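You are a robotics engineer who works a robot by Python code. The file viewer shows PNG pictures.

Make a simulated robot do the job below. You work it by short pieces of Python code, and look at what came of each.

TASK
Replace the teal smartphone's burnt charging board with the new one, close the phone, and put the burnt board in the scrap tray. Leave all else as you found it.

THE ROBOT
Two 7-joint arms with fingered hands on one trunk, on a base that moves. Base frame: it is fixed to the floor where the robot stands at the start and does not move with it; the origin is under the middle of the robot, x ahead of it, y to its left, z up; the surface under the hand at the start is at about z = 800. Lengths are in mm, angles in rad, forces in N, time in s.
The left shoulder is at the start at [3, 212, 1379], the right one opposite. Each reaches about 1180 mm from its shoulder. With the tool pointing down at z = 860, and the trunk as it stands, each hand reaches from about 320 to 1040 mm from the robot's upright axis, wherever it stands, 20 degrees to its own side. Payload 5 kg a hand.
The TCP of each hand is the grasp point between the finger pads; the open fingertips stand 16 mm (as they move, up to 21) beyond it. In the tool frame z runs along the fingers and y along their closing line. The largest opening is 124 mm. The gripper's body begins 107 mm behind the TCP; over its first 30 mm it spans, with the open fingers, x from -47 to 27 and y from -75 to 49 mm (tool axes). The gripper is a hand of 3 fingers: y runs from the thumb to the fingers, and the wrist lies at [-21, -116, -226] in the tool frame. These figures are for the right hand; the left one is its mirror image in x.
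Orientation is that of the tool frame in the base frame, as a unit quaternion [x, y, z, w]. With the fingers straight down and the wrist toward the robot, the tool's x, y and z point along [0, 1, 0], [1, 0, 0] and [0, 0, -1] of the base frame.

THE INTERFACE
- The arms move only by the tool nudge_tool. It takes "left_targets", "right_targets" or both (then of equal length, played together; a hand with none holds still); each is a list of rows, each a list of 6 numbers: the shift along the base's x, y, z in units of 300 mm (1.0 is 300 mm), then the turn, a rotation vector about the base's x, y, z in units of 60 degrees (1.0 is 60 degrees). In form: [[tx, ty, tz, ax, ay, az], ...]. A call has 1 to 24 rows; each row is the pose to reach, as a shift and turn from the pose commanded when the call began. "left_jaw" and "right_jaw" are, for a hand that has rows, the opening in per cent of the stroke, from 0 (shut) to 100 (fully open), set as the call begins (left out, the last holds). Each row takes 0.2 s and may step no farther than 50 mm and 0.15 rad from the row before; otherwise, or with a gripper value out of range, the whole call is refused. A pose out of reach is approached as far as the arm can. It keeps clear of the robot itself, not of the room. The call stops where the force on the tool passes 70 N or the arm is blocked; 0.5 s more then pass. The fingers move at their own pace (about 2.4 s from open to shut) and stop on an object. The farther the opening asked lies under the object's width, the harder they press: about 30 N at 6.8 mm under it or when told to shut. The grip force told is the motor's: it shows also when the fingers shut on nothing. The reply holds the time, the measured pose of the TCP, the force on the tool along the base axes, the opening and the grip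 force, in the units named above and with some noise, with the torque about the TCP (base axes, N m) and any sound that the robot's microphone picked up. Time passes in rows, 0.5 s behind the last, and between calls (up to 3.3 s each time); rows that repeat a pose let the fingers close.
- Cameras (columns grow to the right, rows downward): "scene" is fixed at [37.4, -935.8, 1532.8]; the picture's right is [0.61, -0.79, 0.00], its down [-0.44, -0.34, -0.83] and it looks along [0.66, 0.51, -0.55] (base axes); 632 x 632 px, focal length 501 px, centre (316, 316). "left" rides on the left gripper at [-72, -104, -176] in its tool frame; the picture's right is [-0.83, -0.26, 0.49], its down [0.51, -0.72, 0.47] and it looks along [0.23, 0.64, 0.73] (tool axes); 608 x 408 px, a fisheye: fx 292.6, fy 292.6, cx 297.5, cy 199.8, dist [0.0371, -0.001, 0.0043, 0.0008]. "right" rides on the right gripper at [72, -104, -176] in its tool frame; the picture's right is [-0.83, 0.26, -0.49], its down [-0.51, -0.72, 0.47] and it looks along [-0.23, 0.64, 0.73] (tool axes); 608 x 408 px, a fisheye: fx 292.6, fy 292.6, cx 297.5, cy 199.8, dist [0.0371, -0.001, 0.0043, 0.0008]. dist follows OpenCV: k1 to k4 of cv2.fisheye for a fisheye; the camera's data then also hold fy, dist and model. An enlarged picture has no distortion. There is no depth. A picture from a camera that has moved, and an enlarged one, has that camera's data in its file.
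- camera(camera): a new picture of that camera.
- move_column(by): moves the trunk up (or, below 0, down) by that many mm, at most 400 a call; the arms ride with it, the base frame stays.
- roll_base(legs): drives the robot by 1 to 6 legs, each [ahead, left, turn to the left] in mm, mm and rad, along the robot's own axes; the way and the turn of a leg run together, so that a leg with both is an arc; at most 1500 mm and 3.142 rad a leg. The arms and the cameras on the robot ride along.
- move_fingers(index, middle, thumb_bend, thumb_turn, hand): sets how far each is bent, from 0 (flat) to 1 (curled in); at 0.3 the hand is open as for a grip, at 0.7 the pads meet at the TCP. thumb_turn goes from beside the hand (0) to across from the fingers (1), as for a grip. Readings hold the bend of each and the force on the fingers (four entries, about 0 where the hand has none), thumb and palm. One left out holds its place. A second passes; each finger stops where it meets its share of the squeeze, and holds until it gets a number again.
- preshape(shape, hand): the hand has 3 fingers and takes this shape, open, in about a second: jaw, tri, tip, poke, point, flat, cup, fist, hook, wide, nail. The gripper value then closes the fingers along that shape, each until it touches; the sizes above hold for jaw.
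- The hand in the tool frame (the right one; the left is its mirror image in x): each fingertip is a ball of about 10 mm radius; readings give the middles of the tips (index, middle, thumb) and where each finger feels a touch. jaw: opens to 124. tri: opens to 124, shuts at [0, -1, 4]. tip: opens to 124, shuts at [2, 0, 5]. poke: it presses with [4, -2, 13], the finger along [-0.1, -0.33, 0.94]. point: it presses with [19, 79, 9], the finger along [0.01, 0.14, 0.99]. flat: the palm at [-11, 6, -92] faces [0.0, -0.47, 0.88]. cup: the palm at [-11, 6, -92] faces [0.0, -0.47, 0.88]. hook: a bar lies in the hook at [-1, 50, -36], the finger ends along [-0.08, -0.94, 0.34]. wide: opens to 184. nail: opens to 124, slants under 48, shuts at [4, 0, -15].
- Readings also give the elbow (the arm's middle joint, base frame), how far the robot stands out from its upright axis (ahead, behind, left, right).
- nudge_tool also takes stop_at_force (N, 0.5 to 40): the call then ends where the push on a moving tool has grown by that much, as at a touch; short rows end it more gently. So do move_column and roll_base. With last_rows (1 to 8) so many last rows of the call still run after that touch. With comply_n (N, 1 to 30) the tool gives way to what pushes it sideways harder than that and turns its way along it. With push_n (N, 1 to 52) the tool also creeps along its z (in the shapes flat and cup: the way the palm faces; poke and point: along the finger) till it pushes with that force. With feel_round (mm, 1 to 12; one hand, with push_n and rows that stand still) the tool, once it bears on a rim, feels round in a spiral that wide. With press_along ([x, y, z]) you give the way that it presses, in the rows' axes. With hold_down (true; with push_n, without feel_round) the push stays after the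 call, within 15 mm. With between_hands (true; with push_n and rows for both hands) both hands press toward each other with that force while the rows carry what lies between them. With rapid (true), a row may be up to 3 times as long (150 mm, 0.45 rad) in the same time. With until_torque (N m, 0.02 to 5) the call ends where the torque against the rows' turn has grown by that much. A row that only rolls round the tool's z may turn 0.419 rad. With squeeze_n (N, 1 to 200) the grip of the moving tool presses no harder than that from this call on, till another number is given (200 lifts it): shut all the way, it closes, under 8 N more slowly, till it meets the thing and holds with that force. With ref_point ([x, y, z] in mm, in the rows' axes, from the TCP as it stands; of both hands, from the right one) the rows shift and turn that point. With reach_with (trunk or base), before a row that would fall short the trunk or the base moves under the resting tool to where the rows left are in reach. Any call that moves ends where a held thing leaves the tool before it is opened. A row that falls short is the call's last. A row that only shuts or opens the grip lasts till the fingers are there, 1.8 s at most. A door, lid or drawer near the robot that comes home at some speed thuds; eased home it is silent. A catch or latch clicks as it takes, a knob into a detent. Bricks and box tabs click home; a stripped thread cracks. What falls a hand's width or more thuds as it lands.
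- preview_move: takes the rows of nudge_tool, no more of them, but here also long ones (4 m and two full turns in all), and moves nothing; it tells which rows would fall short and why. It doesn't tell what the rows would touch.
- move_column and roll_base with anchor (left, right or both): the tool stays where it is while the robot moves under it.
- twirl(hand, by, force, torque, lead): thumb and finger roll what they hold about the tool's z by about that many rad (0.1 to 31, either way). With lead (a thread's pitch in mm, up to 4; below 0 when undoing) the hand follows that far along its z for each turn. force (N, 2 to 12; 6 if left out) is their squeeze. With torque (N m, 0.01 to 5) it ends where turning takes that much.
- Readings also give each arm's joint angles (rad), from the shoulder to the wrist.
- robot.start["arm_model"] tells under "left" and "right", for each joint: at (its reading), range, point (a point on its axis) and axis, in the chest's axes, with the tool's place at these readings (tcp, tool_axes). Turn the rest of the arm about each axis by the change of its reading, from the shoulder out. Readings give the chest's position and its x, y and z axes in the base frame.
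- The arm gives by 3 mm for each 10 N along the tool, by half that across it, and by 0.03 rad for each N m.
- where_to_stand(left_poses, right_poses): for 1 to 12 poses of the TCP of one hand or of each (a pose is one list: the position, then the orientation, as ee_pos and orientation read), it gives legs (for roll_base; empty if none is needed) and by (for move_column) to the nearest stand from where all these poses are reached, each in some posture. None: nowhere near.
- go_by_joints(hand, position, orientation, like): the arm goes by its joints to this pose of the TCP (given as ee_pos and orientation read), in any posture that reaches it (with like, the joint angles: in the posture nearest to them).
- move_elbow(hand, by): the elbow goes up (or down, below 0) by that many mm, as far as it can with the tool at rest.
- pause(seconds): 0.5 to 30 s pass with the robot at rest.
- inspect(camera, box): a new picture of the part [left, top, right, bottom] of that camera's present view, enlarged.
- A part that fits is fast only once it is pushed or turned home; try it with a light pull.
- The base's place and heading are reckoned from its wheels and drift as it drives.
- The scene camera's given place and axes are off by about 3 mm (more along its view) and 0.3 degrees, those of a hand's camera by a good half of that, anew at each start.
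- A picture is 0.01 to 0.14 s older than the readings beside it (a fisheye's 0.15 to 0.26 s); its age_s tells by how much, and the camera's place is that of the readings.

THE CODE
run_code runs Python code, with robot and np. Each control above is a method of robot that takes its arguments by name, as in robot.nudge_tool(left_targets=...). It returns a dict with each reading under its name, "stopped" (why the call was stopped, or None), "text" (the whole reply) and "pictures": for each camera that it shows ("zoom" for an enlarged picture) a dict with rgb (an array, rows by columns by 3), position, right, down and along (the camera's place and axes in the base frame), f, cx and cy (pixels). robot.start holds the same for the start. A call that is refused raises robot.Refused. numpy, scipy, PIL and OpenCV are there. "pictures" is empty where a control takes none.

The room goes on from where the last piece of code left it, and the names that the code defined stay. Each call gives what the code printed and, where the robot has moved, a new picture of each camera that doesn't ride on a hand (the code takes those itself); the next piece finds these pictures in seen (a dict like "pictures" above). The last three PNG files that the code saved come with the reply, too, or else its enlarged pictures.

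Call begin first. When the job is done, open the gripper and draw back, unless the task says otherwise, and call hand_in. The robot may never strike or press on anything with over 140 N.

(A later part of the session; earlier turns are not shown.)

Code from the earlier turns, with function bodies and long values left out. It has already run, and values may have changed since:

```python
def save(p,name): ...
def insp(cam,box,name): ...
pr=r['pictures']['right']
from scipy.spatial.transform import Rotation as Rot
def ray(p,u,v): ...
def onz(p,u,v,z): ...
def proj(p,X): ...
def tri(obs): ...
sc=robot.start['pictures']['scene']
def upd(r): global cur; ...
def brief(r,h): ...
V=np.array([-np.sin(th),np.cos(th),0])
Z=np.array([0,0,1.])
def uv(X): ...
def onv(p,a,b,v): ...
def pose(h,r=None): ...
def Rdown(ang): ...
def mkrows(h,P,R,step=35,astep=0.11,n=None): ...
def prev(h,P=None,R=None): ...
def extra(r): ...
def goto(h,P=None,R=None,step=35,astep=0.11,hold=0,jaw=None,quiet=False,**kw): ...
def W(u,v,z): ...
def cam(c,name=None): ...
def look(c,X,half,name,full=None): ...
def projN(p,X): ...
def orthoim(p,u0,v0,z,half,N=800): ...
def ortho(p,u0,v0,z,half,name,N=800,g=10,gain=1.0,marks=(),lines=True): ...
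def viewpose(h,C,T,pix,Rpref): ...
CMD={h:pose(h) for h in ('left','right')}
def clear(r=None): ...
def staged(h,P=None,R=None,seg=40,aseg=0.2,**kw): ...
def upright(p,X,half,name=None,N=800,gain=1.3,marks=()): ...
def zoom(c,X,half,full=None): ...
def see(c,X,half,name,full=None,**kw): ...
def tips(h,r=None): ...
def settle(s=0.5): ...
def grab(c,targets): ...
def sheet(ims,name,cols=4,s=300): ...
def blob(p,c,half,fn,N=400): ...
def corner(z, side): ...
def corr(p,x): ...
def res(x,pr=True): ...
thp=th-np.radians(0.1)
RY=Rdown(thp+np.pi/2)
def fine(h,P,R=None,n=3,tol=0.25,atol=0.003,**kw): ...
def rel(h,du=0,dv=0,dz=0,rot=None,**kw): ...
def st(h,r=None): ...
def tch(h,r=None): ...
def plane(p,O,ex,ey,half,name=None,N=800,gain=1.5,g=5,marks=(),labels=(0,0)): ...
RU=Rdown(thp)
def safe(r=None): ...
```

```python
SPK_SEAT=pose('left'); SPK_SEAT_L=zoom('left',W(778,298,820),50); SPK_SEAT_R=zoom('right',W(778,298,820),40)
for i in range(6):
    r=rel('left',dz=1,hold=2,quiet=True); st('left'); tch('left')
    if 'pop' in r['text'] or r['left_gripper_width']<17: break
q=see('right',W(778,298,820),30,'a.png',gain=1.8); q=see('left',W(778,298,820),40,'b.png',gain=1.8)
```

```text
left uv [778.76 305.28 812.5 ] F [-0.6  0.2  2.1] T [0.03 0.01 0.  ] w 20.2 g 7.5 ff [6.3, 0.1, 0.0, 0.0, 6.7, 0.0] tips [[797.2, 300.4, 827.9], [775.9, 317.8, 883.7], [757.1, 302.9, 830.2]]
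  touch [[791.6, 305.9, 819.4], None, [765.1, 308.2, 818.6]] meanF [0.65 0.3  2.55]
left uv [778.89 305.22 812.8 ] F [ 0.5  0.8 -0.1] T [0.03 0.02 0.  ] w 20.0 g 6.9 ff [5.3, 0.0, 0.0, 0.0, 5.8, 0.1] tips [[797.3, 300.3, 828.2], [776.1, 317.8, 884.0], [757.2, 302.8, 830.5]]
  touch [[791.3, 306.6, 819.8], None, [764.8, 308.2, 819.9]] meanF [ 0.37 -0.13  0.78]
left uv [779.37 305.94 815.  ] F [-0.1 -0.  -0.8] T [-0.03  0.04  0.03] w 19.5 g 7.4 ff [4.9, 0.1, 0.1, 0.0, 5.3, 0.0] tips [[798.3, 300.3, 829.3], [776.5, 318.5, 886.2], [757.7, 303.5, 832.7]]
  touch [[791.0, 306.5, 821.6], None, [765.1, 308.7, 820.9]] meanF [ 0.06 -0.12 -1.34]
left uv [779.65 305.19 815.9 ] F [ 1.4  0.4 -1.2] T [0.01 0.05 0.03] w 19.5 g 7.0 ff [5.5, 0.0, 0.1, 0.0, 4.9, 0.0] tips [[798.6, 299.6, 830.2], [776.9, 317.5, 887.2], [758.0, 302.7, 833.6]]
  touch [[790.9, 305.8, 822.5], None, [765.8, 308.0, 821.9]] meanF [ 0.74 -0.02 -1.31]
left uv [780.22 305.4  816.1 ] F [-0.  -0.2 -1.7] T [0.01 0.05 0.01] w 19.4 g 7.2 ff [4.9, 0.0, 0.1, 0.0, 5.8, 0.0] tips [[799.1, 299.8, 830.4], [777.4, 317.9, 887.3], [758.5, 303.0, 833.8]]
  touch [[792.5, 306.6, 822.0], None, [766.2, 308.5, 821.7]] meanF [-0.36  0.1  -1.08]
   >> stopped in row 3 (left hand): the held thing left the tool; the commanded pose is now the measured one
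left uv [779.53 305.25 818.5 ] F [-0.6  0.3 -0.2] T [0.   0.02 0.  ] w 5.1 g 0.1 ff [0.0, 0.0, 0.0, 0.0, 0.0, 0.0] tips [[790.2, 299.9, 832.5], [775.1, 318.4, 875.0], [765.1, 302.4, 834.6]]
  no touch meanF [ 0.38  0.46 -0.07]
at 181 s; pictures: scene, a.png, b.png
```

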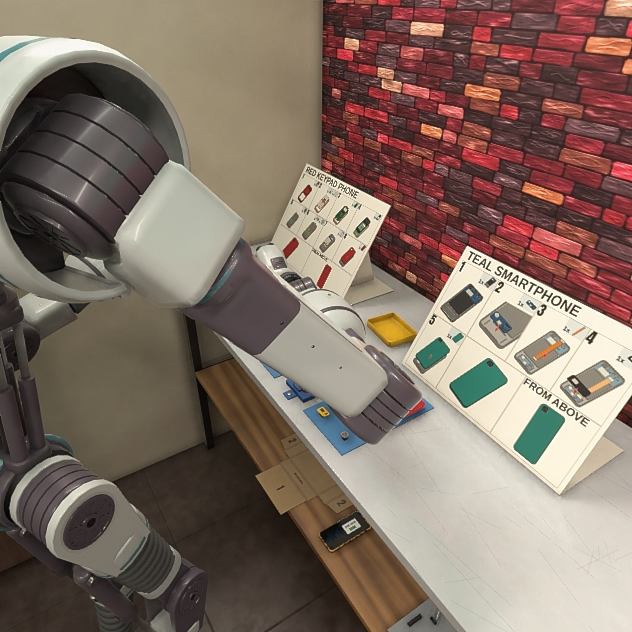

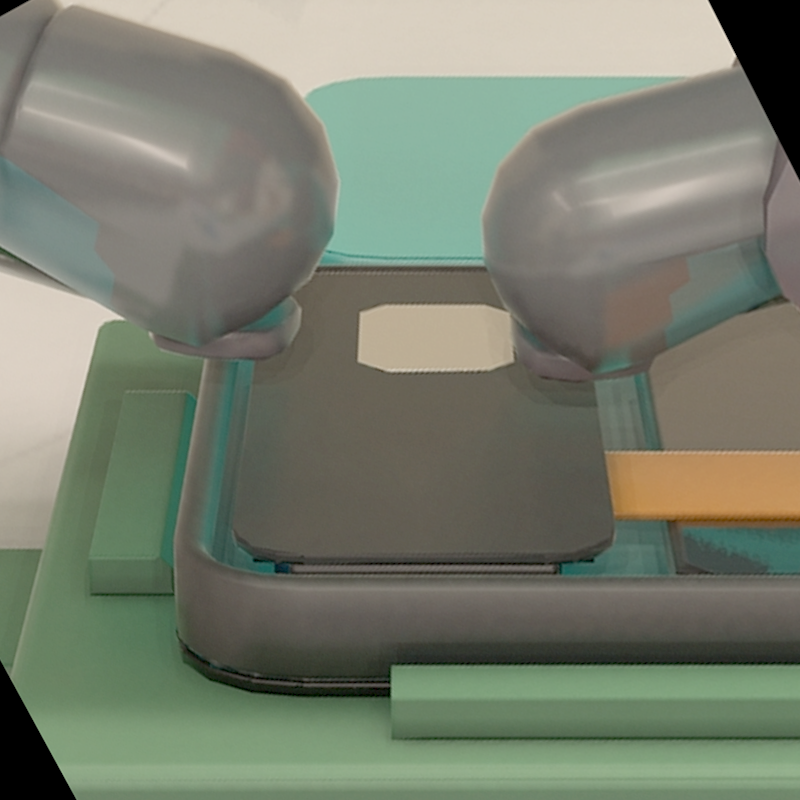

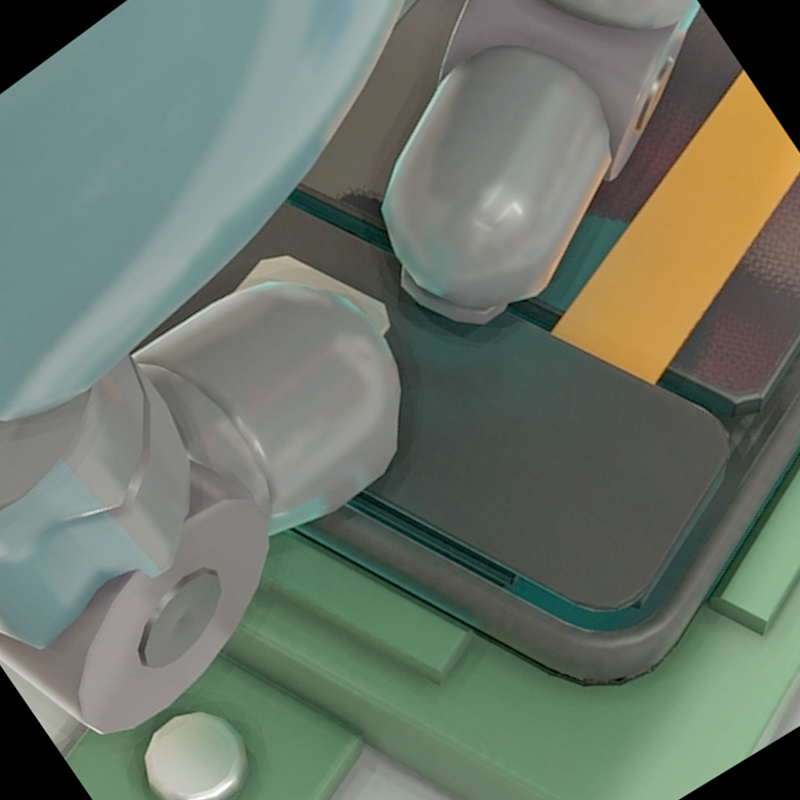

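```python
r=goto('left',jaw=21,hold=3,quiet=True)
r=rel('left',dz=30,step=10)
r=upd(robot.preshape(shape='poke',hand='right')); print(r['right_fingertips'])
def tilted(head_deg,tilt_deg):
    R0=Rdown(thp+np.radians(head_deg)); 
    y=R0.apply([0,1,0]); ax=np.cross(-Z,y); ax/=np.linalg.norm(ax)
    return Rot.from_rotvec(ax*np.radians(tilt_deg))*R0
RH=tilted(125,32); PK=np.array([4,-2,13.])
for nm,t in dict(z=[0,0,1],y=[0,1,0],fing=[-0.1,-0.33,0.94]).items(): print(nm,uv(RH.apply(t)))
PH=W(862,304,817)-RH.apply(PK)
for nm,t in dict(tcp=[0,0,0],wrist=[-21,-116,-226],cam=[72,-104,-176],kn=[4,52,-60],th=[0,-69,-100]).items(): print(nm,uv(PH+RH.apply(t)))
prev('right',PH+W(0,0,40),RH); prev('right',PH,RH)
p=cam('left','a.png')
```

```text
t=183.3 left pos=[837.2   9.7 847.6] q=[0.824, 0.567, -0.002, 0.001] F=[0.1, 0.0, -0.3] T=[-0.01, -0.02, 0.03] w=25.9 g=0.0 stop=None uv [779.73 305.   847.6 ] elb [266. 182. 935.]
[[2.6, 7.9, 6.1], [-12.6, -4.0, -50.4], [15.2, -0.5, -43.9]]
z [-0.3   0.43 -0.85]
y [-0.49  0.7   0.53]
fing [-0.04  0.24 -0.97]
tcp [868.25 302.03 829.08]
wrist [1010.28  135.14  959.27]
cam [913.02 112.01 923.23]
kn [857.93 309.83 907.52]
th [932.05 210.58 877.32]
every row is in reach
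right fingertips at the last pose, as now bent (base frame): [[914.0, -16.0, 868.0], [939.0, -51.0, 910.0], [911.0, -52.0, 906.0]]
every row is in reach
right fingertips at the last pose, as now bent (base frame): [[914.0, -16.0, 828.0], [939.0, -51.0, 870.0], [911.0, -52.0, 866.0]]
at 185 s; pictures: scene, a.png
```

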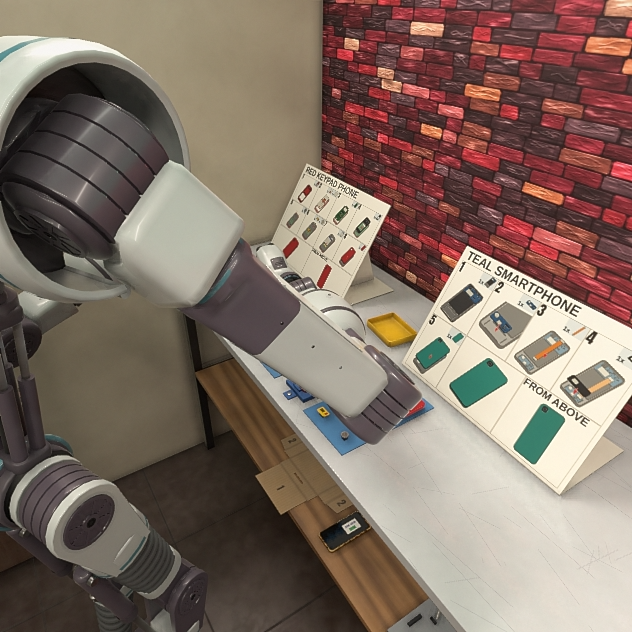

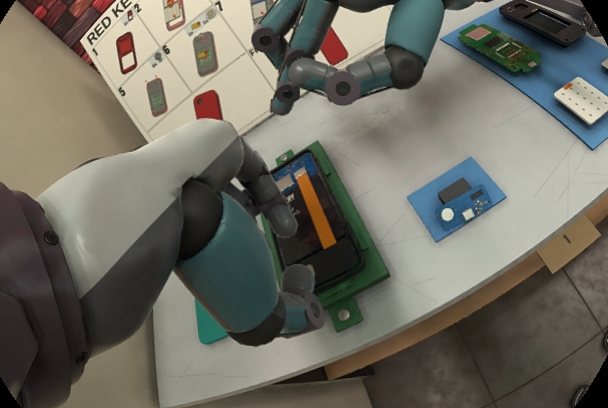

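```python
X,e=tri([(sc,392,205),(pr,447,28)]); print(uv(X),e)
X2,e=tri([(sc,338,308),(pr,339,131)]); print(uv(X2),e)
RH=tilted(115,30)
PH=W(862,304,817)-RH.apply(PK)
for nm,t in dict(tcp=[0,0,0],wrist=[-21,-116,-226],cam=[72,-104,-176],kn=[4,52,-60],th=[0,-69,-100]).items(): print(nm,uv(PH+RH.apply(t)))
```

```text
[1170.71   68.98 1066.93] [0.20293982696447826, 0.20293982696392146]
[1011.38   65.71  814.79] [1.9962886206707533, 1.9962886206705959]
tcp [867.64 301.36 829.26]
wrist [976.56 116.58 966.98]
cam [877.3  109.53 929.68]
kn [857.68 313.31 907.22]
th [913.85 201.81 881.36]
at 185 s; pictures: none, as the robot has not moved
```

```python
RH=Rot.from_rotvec(V*np.radians(20))*tilted(90,32)
PH=W(858,304,817)-RH.apply(PK)
for nm,t in dict(tcp=[0,0,0],wrist=[-21,-116,-226],cam=[72,-104,-176],kn=[4,52,-60],th=[0,-69,-100]).items(): print(nm,uv(PH+RH.apply(t)))
prev('right',PH+W(10,0,25),RH)
r=rel('left',du=-20,step=10)
ok=staged('right',PH+W(15,-30,40),RH,seg=25,aseg=0.12)
ok=ok and staged('right',PH+W(0,0,15),RH,seg=15)
settle(); st('right')
p=cam('left','a.png'); p=cam('right','b.png')
```

```text
tcp [865.88 298.8  826.99]
wrist [929.79  80.63 942.28]
cam [830.13 117.46 940.19]
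kn [888.97 311.11 902.06]
th [882.2  187.29 872.39]
every row is in reach
right fingertips at the last pose, as now bent (base frame): [[926.0, -20.0, 852.0], [939.0, -68.0, 886.0], [915.0, -53.0, 892.0]]
t=185.8 left pos=[818.5  18.  848.3] q=[0.824, 0.567, -0.001, 0.002] F=[0.0, 0.3, 0.1] T=[-0.02, 0.0, -0.02] w=25.8 g=0.0 stop=None uv [759.3  306.16 848.3 ] elb [253. 184. 931.]
t=190.3 right pos=[919.8 -61.2 867.7] q=[0.216, 0.923, 0.297, -0.116] F=[0.7, 0.0, 0.2] T=[0.02, 0.0, 0.06] w=0.0 g=0.2 stop=None uv [882.05 267.88 867.7 ] elb [ 891. -312. 1230.]
t=192.6 right pos=[916.7 -27.1 842.3] q=[0.216, 0.923, 0.296, -0.115] F=[-0.4, 0.2, 0.4] T=[0.0, 0.01, -0.03] w=0.0 g=0.1 stop=None uv [867.1  298.68 842.3 ] elb [ 875. -276. 1206.]
right uv [867.31 298.97 842.5 ] F [-0.6  0.5 -0.3] T [ 0.02 -0.02  0.02] w 0.0 g 0.2 ff [0.0, 0.0, 0.0, 0.0, 0.0, 0.0] tips [[862.6, 301.8, 840.8], [895.2, 265.7, 881.3], [872.6, 267.9, 883.3]]
at 193 s; pictures: scene, a.png, b.png
```

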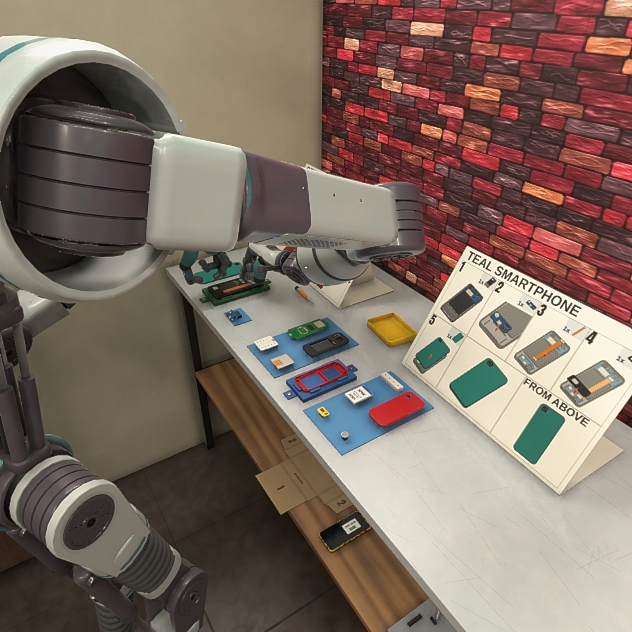

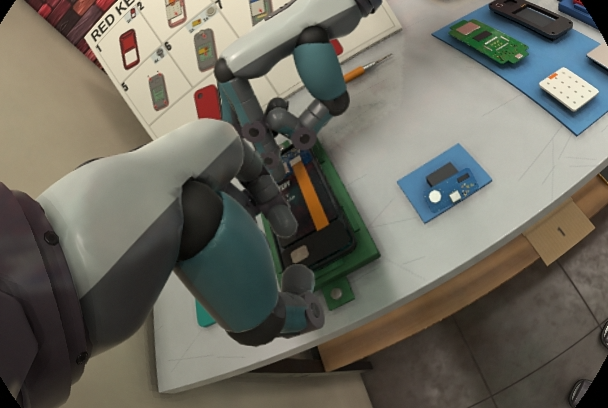

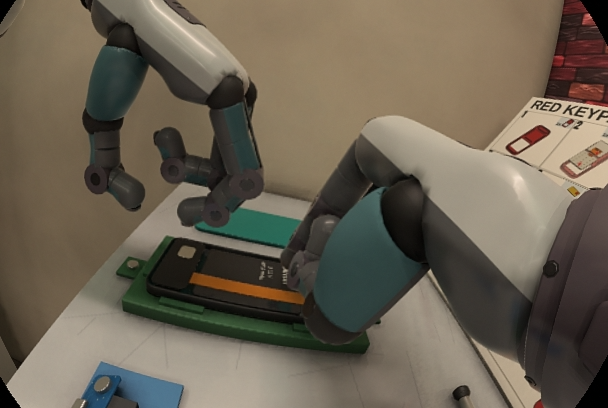

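```python
r=rel('right',du=-5,dv=4,dz=-6,step=4)
r=rel('right',dz=-12,step=1.5,stop_at_force=2); st('right'); tch('right')
r=goto('right',hold=8,push_n=10,press_along=[0,0,-1],hold_down=True); st('right'); tch('right')
prev('left',W(779,305,823),RU)
r=goto('left',W(779,305,835),RU,step=8)
r=goto('left',W(779.3,305,822),RU,step=3,hold=1); st('left'); st('right')
q=see('right',W(785,298,825),55,'a.png',gain=1.8); q=see('left',W(778,298,820),40,'b.png',gain=1.8)
```

```text
t=194.1 right pos=[913.1 -21.9 836.9] q=[0.216, 0.923, 0.296, -0.114] F=[-0.1, 0.4, -0.9] T=[0.01, 0.0, 0.03] w=0.0 g=0.0 stop=None uv [861.9  302.27 836.9 ] elb [ 875. -276. 1202.]
t=196.1 right pos=[912.7 -22.1 827.5] q=[0.217, 0.923, 0.297, -0.115] F=[-0.5, 0.1, 2.4] T=[-0.01, -0.03, 0.02] w=0.0 g=0.2 stop=stopped in row 8 (right hand): the force on the tool changed by as much as was asked; the commanded pose now lies on the row's line, as far along as the tool got uv [861.59 301.94 827.5 ] elb [ 868. -275. 1192.]
   >> stopped in row 8 (right hand): the force on the tool changed by as much as was asked; the commanded pose now lies on the row's line, as far along as the tool got
right uv [861.59 301.94 827.5 ] F [-0.5 -0.1  2.4] T [ 0.   -0.03  0.02] w 0.0 g 0.2 ff [1.5, 0.0, 0.0, 0.0, 0.0, 0.1] tips [[856.8, 304.8, 825.8], [889.5, 268.6, 866.2], [866.8, 270.8, 868.2]]
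  touch [[856.1, 304.9, 818.5], None, None] meanF None
t=198.1 right pos=[912.9 -22.4 827.3] q=[0.215, 0.922, 0.299, -0.116] F=[-1.3, -2.1, 8.4] T=[0.05, 0.04, 0.04] w=0.0 g=0.0 stop=None uv [861.88 301.73 827.3 ] elb [ 869. -274. 1194.]
right uv [861.88 301.73 827.3 ] F [-0.5 -2.4  8.4] T [0.03 0.06 0.04] w 0.0 g 0.0 ff [9.1, 0.1, 0.1, 0.0, 0.0, 0.1] tips [[857.5, 305.5, 825.9], [889.9, 268.3, 865.8], [868.7, 271.9, 867.8]]
  touch [[859.8, 308.8, 819.7], None, None] meanF [-0.29 -1.42  8.82]
every row is in reach
left fingertips at the last pose, as now bent (base frame): [[857.0, -3.0, 837.0], [838.0, 23.0, 879.0], [814.0, 16.0, 839.0]]
t=199.7 left pos=[836.3   9.9 834.4] q=[0.824, 0.567, -0.002, 0.001] F=[0.0, -0.4, -0.6] T=[-0.01, 0.0, -0.02] w=25.8 g=0.0 stop=None uv [778.81 304.87 834.4 ] elb [265. 183. 932.]
t=201.3 left pos=[838.2  11.3 822.6] q=[0.824, 0.567, -0.002, 0.001] F=[0.6, 0.0, -0.6] T=[-0.04, 0.02, 0.02] w=25.8 g=0.1 stop=None uv [780.09 306.85 822.6 ] elb [266. 182. 933.]
left uv [780.09 306.85 822.6 ] F [ 0.6  0.2 -0.6] T [-0.04  0.    0.02] w 25.8 g 0.1 ff [0.0, 0.0, 0.0, 0.0, 0.1, 0.1] tips [[802.3, 301.8, 836.4], [776.4, 320.2, 878.1], [756.1, 304.2, 838.3]]
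right uv [861.49 300.52 826.4 ] F [-1.  -3.3  8.8] T [0.1  0.04 0.  ] w 0.0 g 0.1 ff [9.3, 0.1, 0.0, 0.0, 0.0, 0.1] tips [[856.6, 305.7, 825.2], [889.5, 267.0, 864.9], [868.3, 270.7, 866.9]]
at 201 s; pictures: scene, a.png, b.png
```

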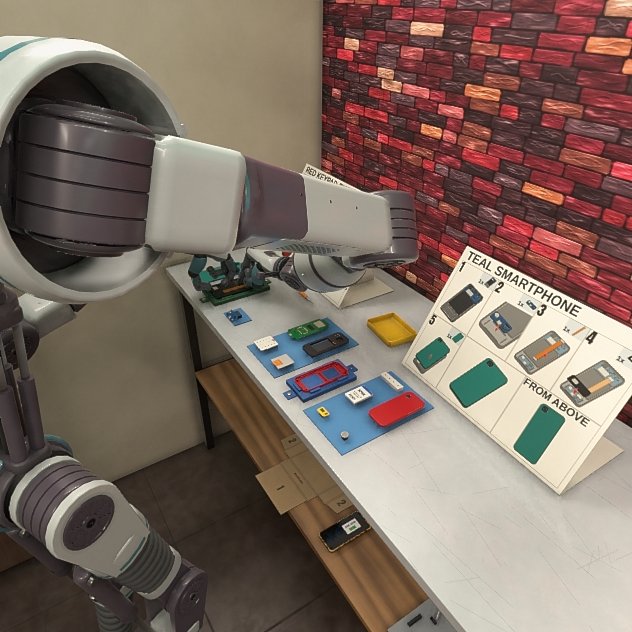

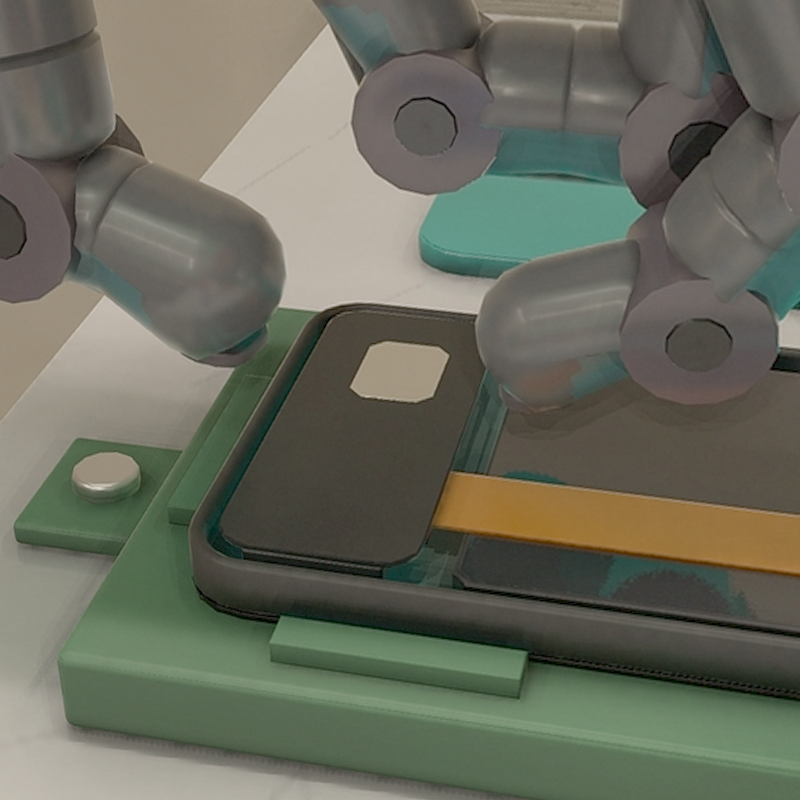

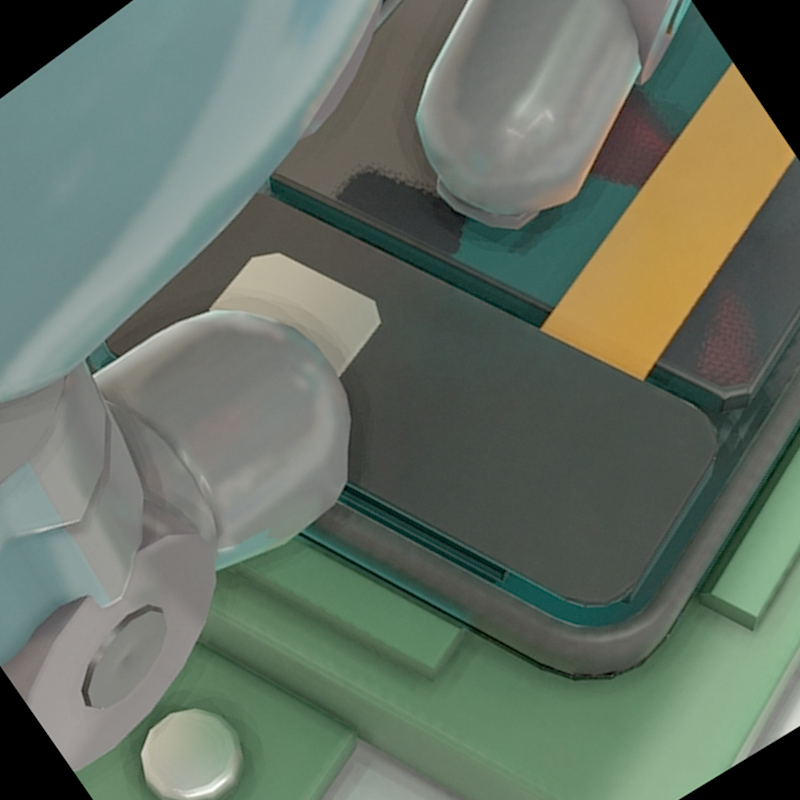

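```python
r=rel('left',du=-0.7,dv=-1.5,dz=-4,step=2,quiet=True)
r=rel('left',dz=-8,step=1,stop_at_force=2); st('left')
r=goto('left',hold=5,push_n=3,quiet=True); st('left'); tch('left')
r=goto('left',jaw=0,hold=9,push_n=3,squeeze_n=12,quiet=True); st('left'); tch('left'); st('right')
SPK_SEAT=pose('left'); SPK_SEAT_L=zoom('left',W(778,298,820),50)
q=see('right',W(780,298,820),40,'a.png',gain=1.8); q=see('left',W(778,298,820),40,'b.png',gain=1.8)
```

```text
t=204.0 left pos=[837.1   7.6 813.3] q=[0.824, 0.567, -0.002, 0.001] F=[-0.2, -0.3, 1.8] T=[-0.02, 0.02, 0.0] w=26.2 g=0.0 stop=stopped in row 7 (left hand): the force on the tool changed by as much as was asked; the commanded pose now lies on the row's line, as far along as the tool got uv [780.37 303.   813.3 ] elb [262. 177. 934.]
   >> stopped in row 7 (left hand): the force on the tool changed by as much as was asked; the commanded pose now lies on the row's line, as far along as the tool got
left uv [780.37 303.   813.3 ] F [-0.1 -0.4  1.8] T [-0.03  0.01  0.  ] w 26.2 g 0.0 ff [0.5, 0.0, 0.0, 0.0, 0.5, 0.0] tips [[802.6, 298.0, 827.1], [776.7, 316.4, 868.8], [756.4, 299.9, 830.0]]
left uv [780.34 303.1  813.1 ] F [1.8 1.  2.5] T [-0.02 -0.03  0.01] w 26.2 g 0.0 ff [1.5, 0.0, 0.1, 0.0, 0.9, 0.1] tips [[802.8, 299.1, 827.6], [776.6, 316.5, 868.6], [756.3, 300.0, 829.8]]
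  touch [[797.6, 293.5, 817.2], None, [764.1, 305.8, 819.0]] meanF [-0.02  0.05  2.68]
left uv [780.7 302.7 812.8] F [ 1.4 -1.3  2.7] T [-0.02  0.03  0.  ] w 19.7 g 11.9 ff [13.0, 0.0, 0.1, 0.0, 10.6, 0.1] tips [[800.1, 298.1, 827.3], [777.0, 315.8, 883.7], [760.3, 300.3, 829.5]]
  touch [[793.5, 302.2, 818.9], None, [766.9, 305.4, 820.1]] meanF [ 1.48 -0.69  3.1 ]
right uv [861.55 300.64 826.2 ] F [-1.5 -4.1 10.2] T [0.06 0.03 0.04] w 0.0 g 0.0 ff [9.5, 0.1, 0.0, 0.0, 0.0, 0.0] tips [[857.1, 306.9, 825.8], [889.5, 267.1, 864.7], [868.3, 270.7, 866.7]]
at 208 s; pictures: scene, a.png, b.png
```

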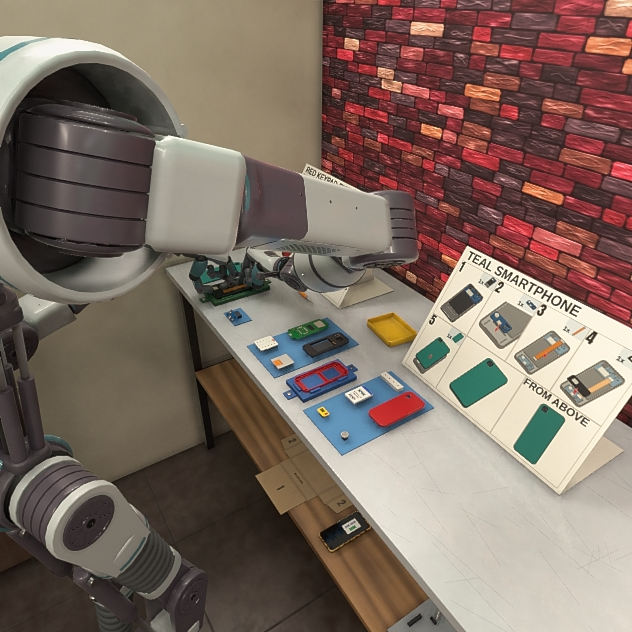

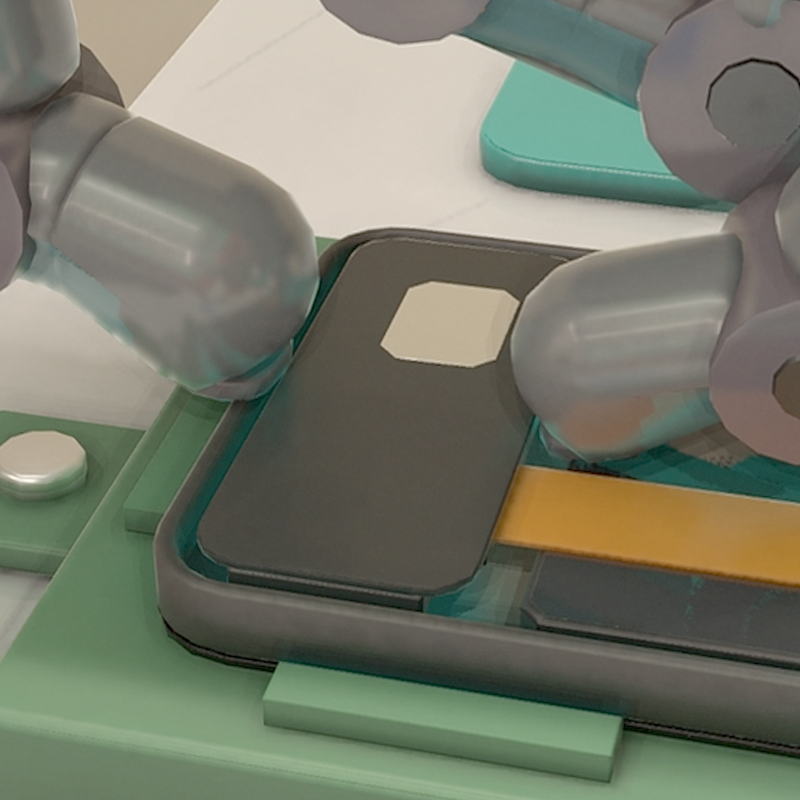

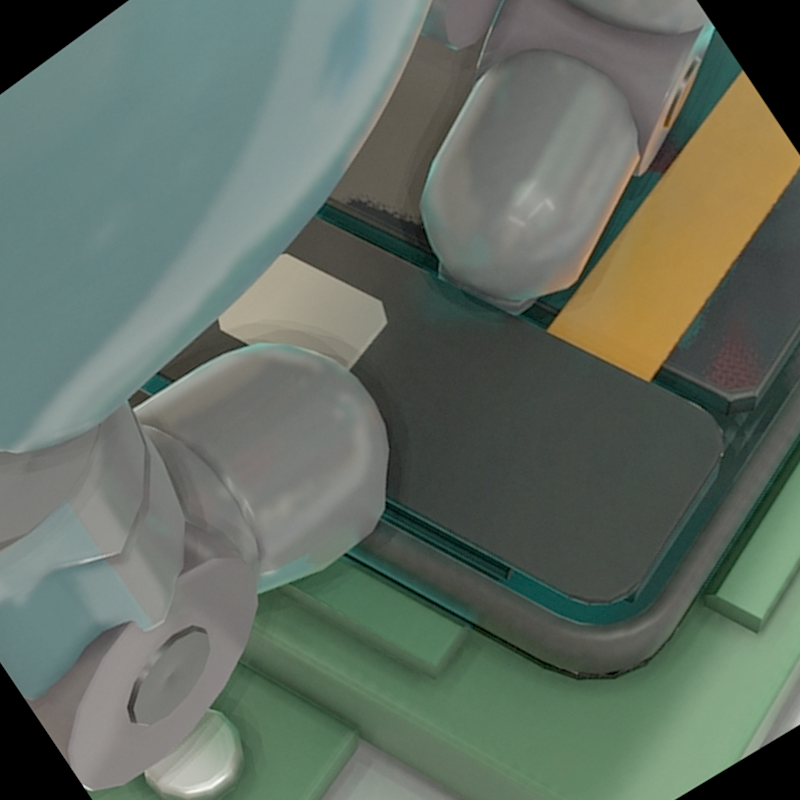

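```python
for i in range(5):
    r=rel('left',dz=1.5,quiet=True); st('left'); tch('left')
    if 'pop' in r['text'] or r['left_gripper_width']<17: break
st('right')
q=see('right',W(780,298,820),40,'a.png',gain=1.8); q=see('left',W(778,298,820),40,'b.png',gain=1.8)
```

```text
left uv [780.57 302.76 812.9 ] F [ 2.9 -1.7 -1.5] T [-0.01  0.07 -0.02] w 19.6 g 11.6 ff [11.7, 0.0, 0.0, 0.0, 8.4, 0.0] tips [[800.0, 298.1, 827.3], [777.1, 315.9, 883.8], [760.2, 300.4, 829.6]]
  touch [[793.7, 303.9, 819.4], None, [766.3, 304.8, 819.3]] meanF None
left uv [780.7 302.7 813.2] F [ 0.4 -1.4 -3.6] T [-0.04  0.03  0.01] w 18.9 g 12.0 ff [9.6, 0.0, 0.0, 0.0, 8.3, 0.1] tips [[800.1, 298.1, 827.6], [777.3, 315.7, 884.2], [760.3, 300.3, 830.0]]
  touch [[793.0, 303.3, 819.5], None, [767.2, 304.3, 819.5]] meanF None
   >> heard: pop
left uv [779.34 304.32 817.8 ] F [ 0.7  0.2 -0.1] T [-0.    0.01 -0.01] w 18.8 g 11.8 ff [10.0, 0.1, 0.0, 0.0, 10.2, 0.1] tips [[798.7, 299.7, 832.2], [775.8, 317.5, 888.7], [758.9, 302.0, 834.5]]
  touch [[790.7, 305.6, 823.9], None, [765.4, 307.4, 824.1]] meanF None
right uv [861.66 300.9  826.2 ] F [-2.3 -2.9 11.1] T [0.12 0.   0.01] w 0.0 g 0.1 ff [10.7, 0.1, 0.0, 0.0, 0.0, 0.0] tips [[857.2, 307.2, 825.8], [889.6, 267.3, 864.7], [868.4, 271.0, 866.7]]
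at 209 s; pictures: scene, a.png, b.png
```

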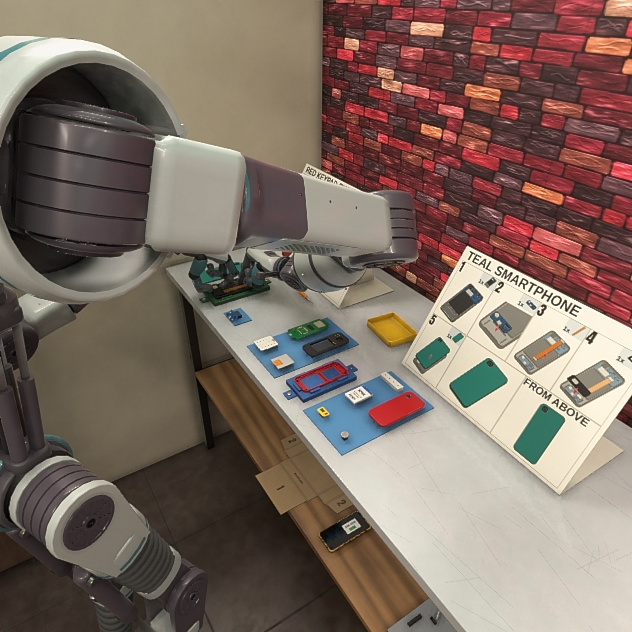

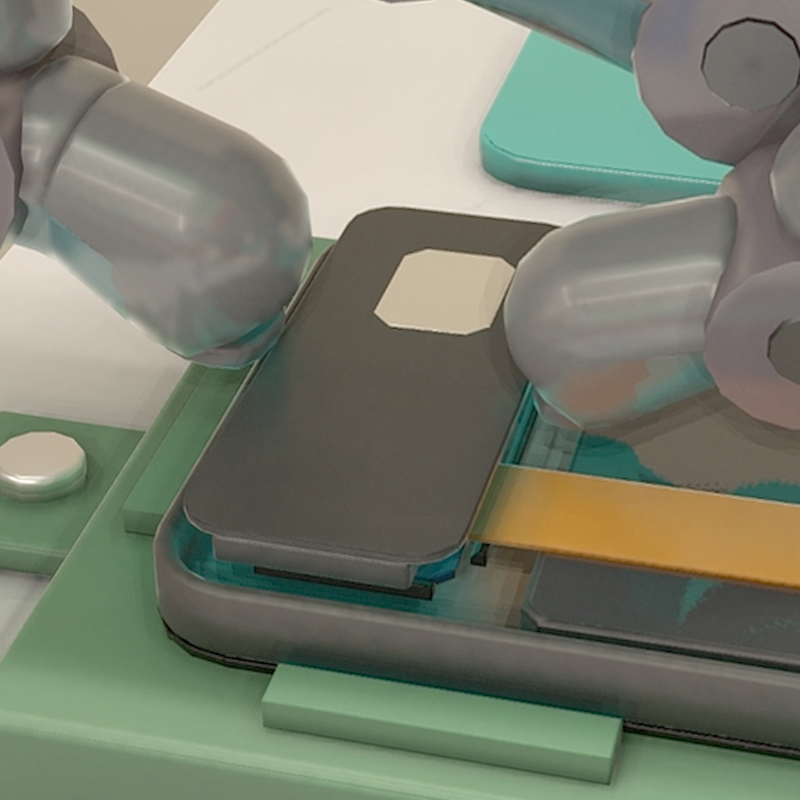

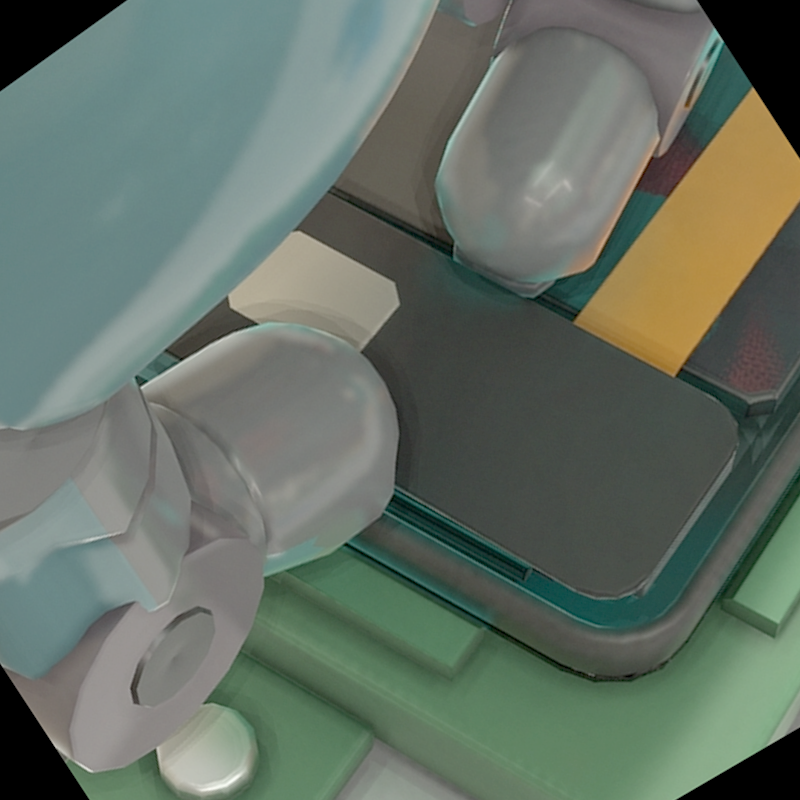

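```python
r=rel('left',dz=6,step=2,quiet=True,jaw=0,squeeze_n=7); SPK_UP=pose('left'); SPK_UP_L=zoom('left',W(778,298,820),50)
r=rel('left',dz=24,du=-8,step=5); st('left')
CMD['right']=pose('right')
r=rel('right',dz=25,step=5); st('right')
q=see('right',W(780,298,830),45,'a.png',gain=1.8)
PR2,RR2=viewpose('right',W(840,-60,925),W(850,205,805),(120,240),RY)
prev('right',PR2,RR2)
ok=staged('right',PR2,RR2,seg=30,aseg=0.15)
p=cam('right','b.png')
```

```text
t=212.1 left pos=[829.7  10.6 848.4] q=[0.824, 0.567, -0.001, 0.002] F=[0.1, 0.0, -0.1] T=[-0.03, 0.0, 0.0] w=18.4 g=7.0 stop=None uv [772.39 303.19 848.4 ] elb [260. 189. 933.]
left uv [772.39 303.19 848.4 ] F [ 0.1  0.  -0.1] T [-0.03 -0.01  0.  ] w 18.4 g 7.0 ff [5.8, 0.0, 0.1, 0.0, 5.8, 0.0] tips [[791.7, 298.6, 862.9], [769.0, 316.9, 919.1], [750.4, 300.9, 864.5]]
t=213.5 right pos=[913.4 -20.8 846.3] q=[0.216, 0.923, 0.297, -0.114] F=[-0.4, -0.4, 0.2] T=[0.02, 0.0, -0.01] w=0.0 g=0.0 stop=None uv [861.79 303.41 846.3 ] elb [ 877. -278. 1205.]
right uv [861.79 303.41 846.3 ] F [-0.2 -0.5  0.2] T [ 0.02  0.01 -0.01] w 0.0 g 0.0 ff [0.0, 0.0, 0.0, 0.1, 0.0, 0.0] tips [[857.1, 307.2, 845.0], [889.6, 270.0, 885.0], [868.4, 273.7, 887.0]]
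TCP [962.46 114.91 887.77] wrist [ 917.43 -127.67  951.81] tool z [ 0.21  0.72 -0.66] tool y [0.15 0.65 0.75]
every row is in reach
right fingertips at the last pose, as now bent (base frame): [[940.0, -226.0, 881.0], [924.0, -275.0, 918.0], [911.0, -258.0, 913.0]]
t=220.9 right pos=[ 942.9 -231.   883. ] q=[0.275, 0.872, 0.382, 0.133] F=[-0.8, -0.2, 0.4] T=[0.01, 0.0, 0.0] w=0.0 g=0.1 stop=None uv [963.68 117.2  883.  ] elb [ 765. -524. 1067.]
at 221 s; pictures: scene, a.png, b.png
```

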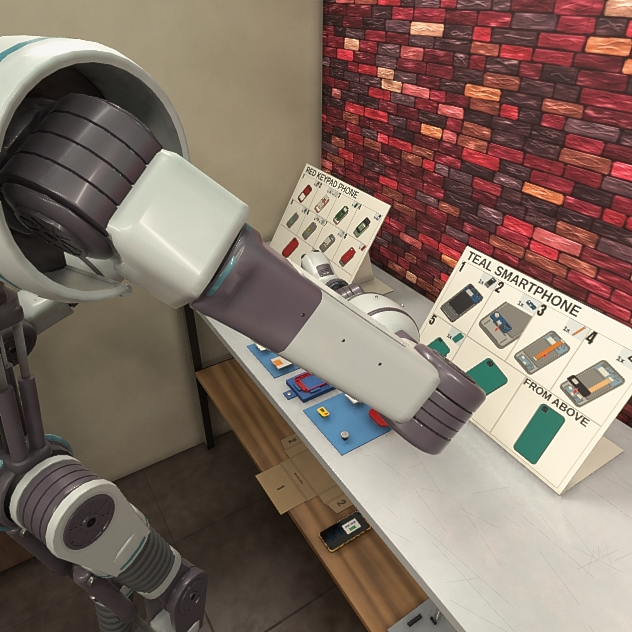

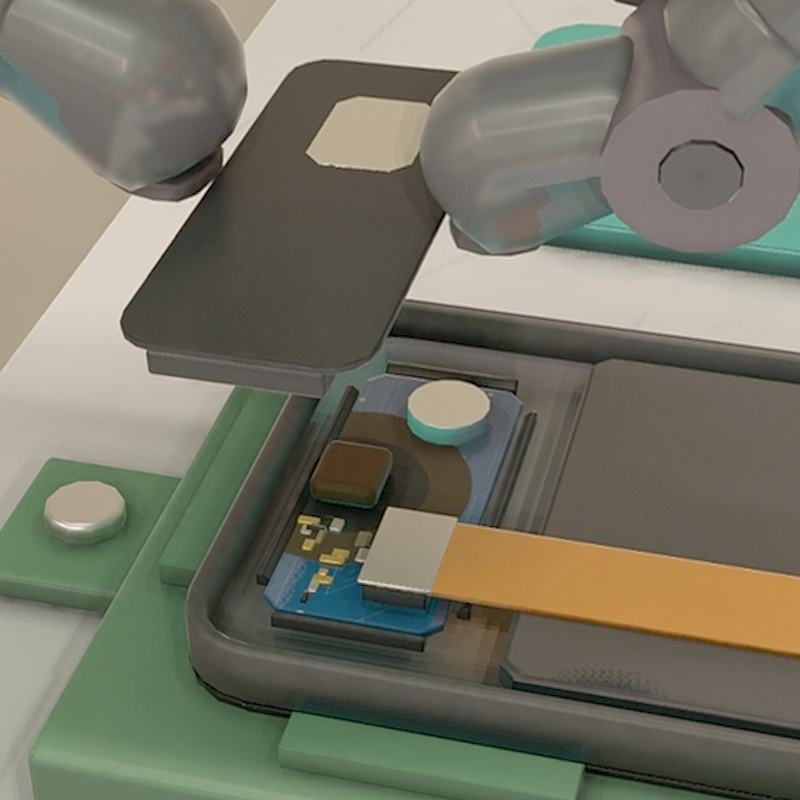

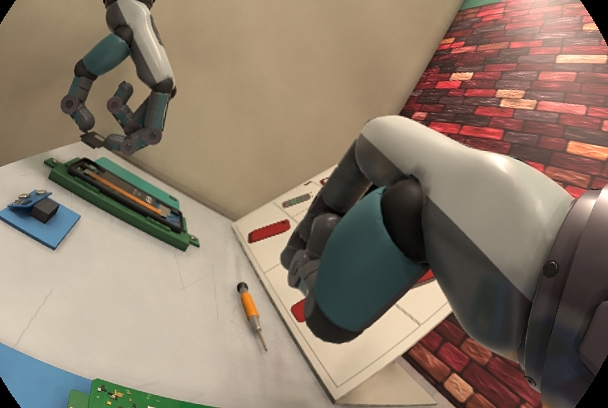

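```python
ok=staged('left',W(850,207,845),RU,seg=30)
r=goto('left',W(850,207,808),RU,step=5); st('left')
r=rel('left',dz=-12,step=1,stop_at_force=1.5); st('left'); tch('left')
q=see('right',W(850,203,805),45,'a.png',gain=1.8); q=see('left',W(850,203,805),50,'b.png',gain=1.8)
```

```text
t=225.9 left pos=[ 868.8 -106.   844.4] q=[0.824, 0.567, 0.002, -0.004] F=[-0.2, 0.0, 0.9] T=[0.0, 0.01, 0.01] w=17.3 g=6.8 stop=None uv [850.18 207.94 844.4 ] elb [315. 168. 936.]
t=227.9 left pos=[ 868.1 -106.8  807.7] q=[0.824, 0.567, 0.002, -0.003] F=[-0.2, 1.2, 0.6] T=[0.02, 0.0, -0.01] w=17.3 g=7.2 stop=None uv [849.81 206.95 807.7 ] elb [310. 162. 932.]
left uv [849.81 206.95 807.7 ] F [-0.6  1.1  0.6] T [ 0.02  0.01 -0.01] w 17.3 g 7.2 ff [6.6, 0.1, 0.1, 0.0, 6.7, 0.0] tips [[867.5, 202.1, 821.9], [846.8, 219.9, 878.6], [828.1, 203.0, 823.7]]
t=230.9 left pos=[ 868.  -105.4  797.3] q=[0.824, 0.567, 0.002, -0.003] F=[-0.1, 0.3, -0.1] T=[0.01, 0.01, -0.02] w=17.6 g=7.2 stop=stopped in row 12 (left hand): the force on the tool changed by as much as was asked; the commanded pose now lies on the row's line, as far along as the tool got uv [849.22 208.22 797.3 ] elb [307. 159. 931.]
   >> stopped in row 12 (left hand): the force on the tool changed by as much as was asked; the commanded pose now lies on the row's line, as far along as the tool got
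left uv [849.22 208.22 797.3 ] F [-0.2  0.2 -0.1] T [ 0.01  0.01 -0.02] w 17.6 g 7.2 ff [6.9, 0.0, 0.0, 0.0, 6.8, 0.1] tips [[866.9, 203.4, 811.5], [846.2, 221.2, 868.2], [827.5, 204.3, 813.3]]
  touch [[861.8, 208.6, 803.2], None, [835.4, 211.3, 804.0]] meanF None
at 231 s; pictures: scene, a.png, b.png
```

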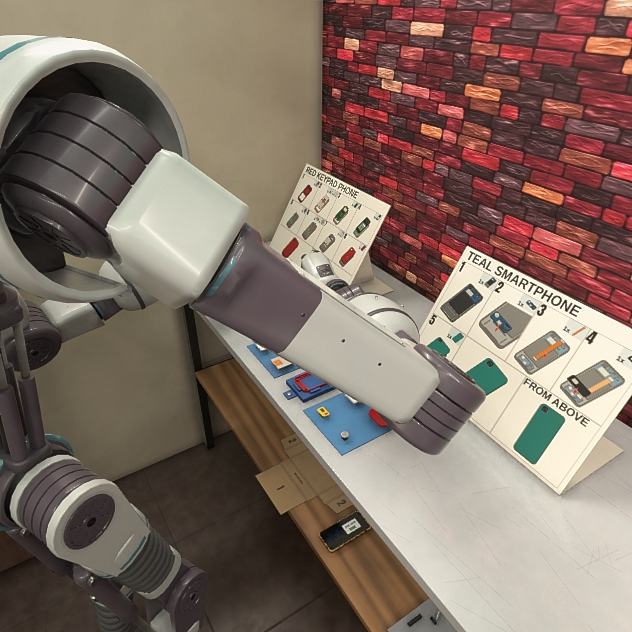

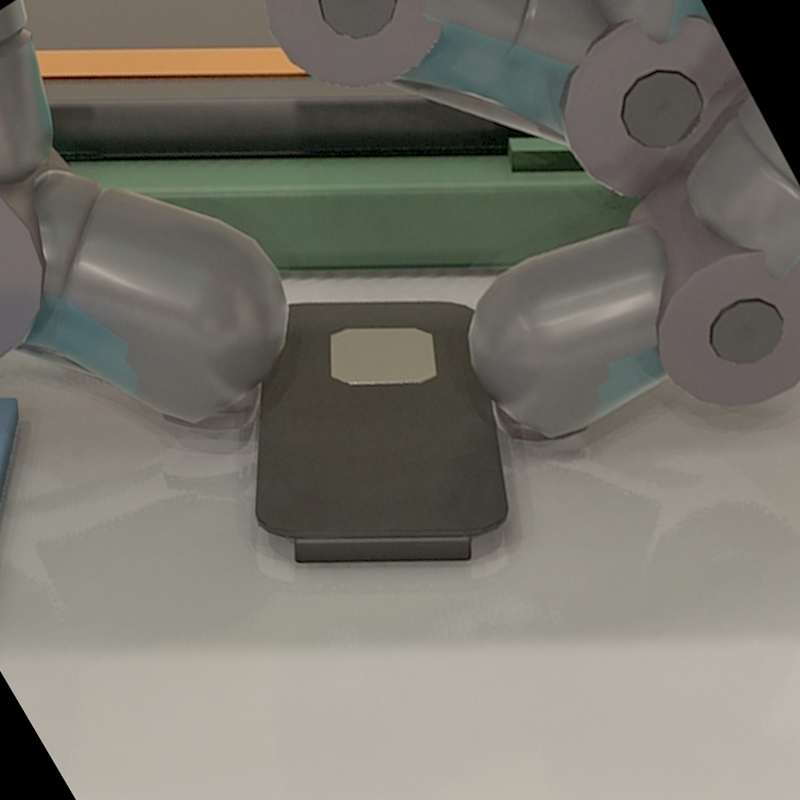

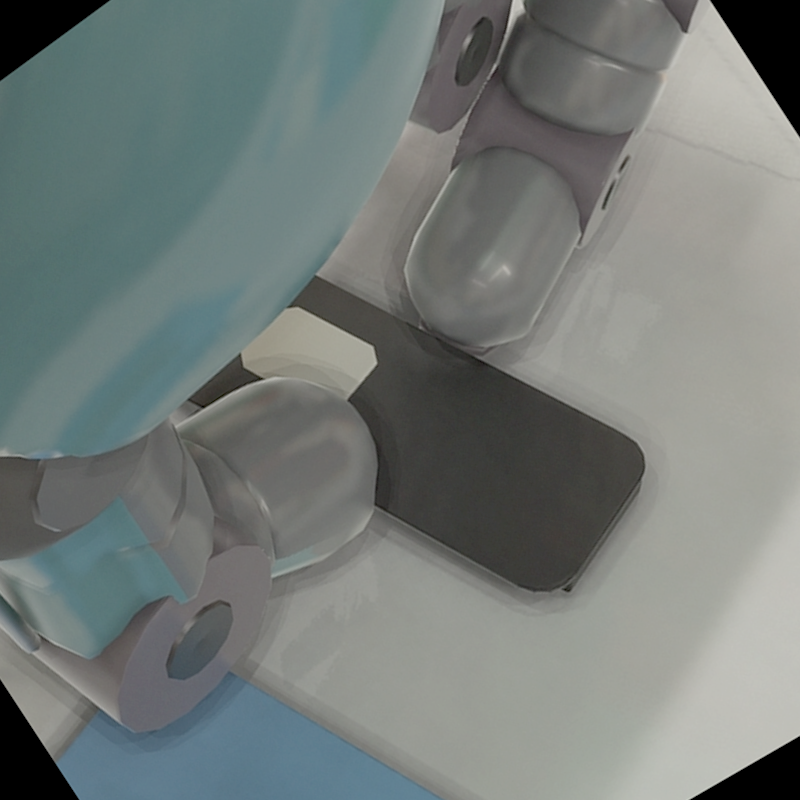

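```python
SPK_TABLE=pose('left')
r=goto('left',jaw=23,hold=4,quiet=True); st('left')
q=see('right',W(850,203,805),45,'c.png',gain=1.8)
r=rel('left',dz=45,step=6)
ok=staged('left',W(880,365,860),RU,seg=30)
settle(); p=cam('left')
zT=zoom('left',W(778,298,816),42,p); ortho(zT,780,299,816,40,'a.png',gain=1.7,g=5,lines=False,N=1000)
zT2=zoom('left',W(835,298,818),85,p); ortho(zT2,836,299,818.5,85,'b.png',gain=1.5,N=1000,lines=False)
print(uv(p['position']))
```

```text
left uv [849.32 208.26 797.2 ] F [-0.5 -0.1  0.3] T [ 0.01 -0.01  0.02] w 28.7 g 0.1 ff [0.0, 0.0, 0.0, 0.0, 0.0, 0.1] tips [[873.4, 204.0, 811.3], [844.3, 220.5, 854.7], [824.0, 205.2, 812.7]]
t=234.7 left pos=[ 867.  -104.7  843. ] q=[0.824, 0.567, 0.002, -0.003] F=[-0.6, -0.6, 0.7] T=[-0.02, 0.02, 0.01] w=28.7 g=0.0 stop=None uv [848.04 208.52 843.  ] elb [317. 172. 936.]
t=239.8 left pos=[951.9  29.8 861.2] q=[0.822, 0.569, 0.0, -0.001] F=[-0.2, -0.5, 0.1] T=[-0.01, 0.01, -0.02] w=28.7 g=0.0 stop=None uv [879.92 364.35 861.2 ] elb [356. 250. 983.]
[ 776.37  292.08 1038.  ]
at 240 s; pictures: scene, c.png, a.png, b.png
```

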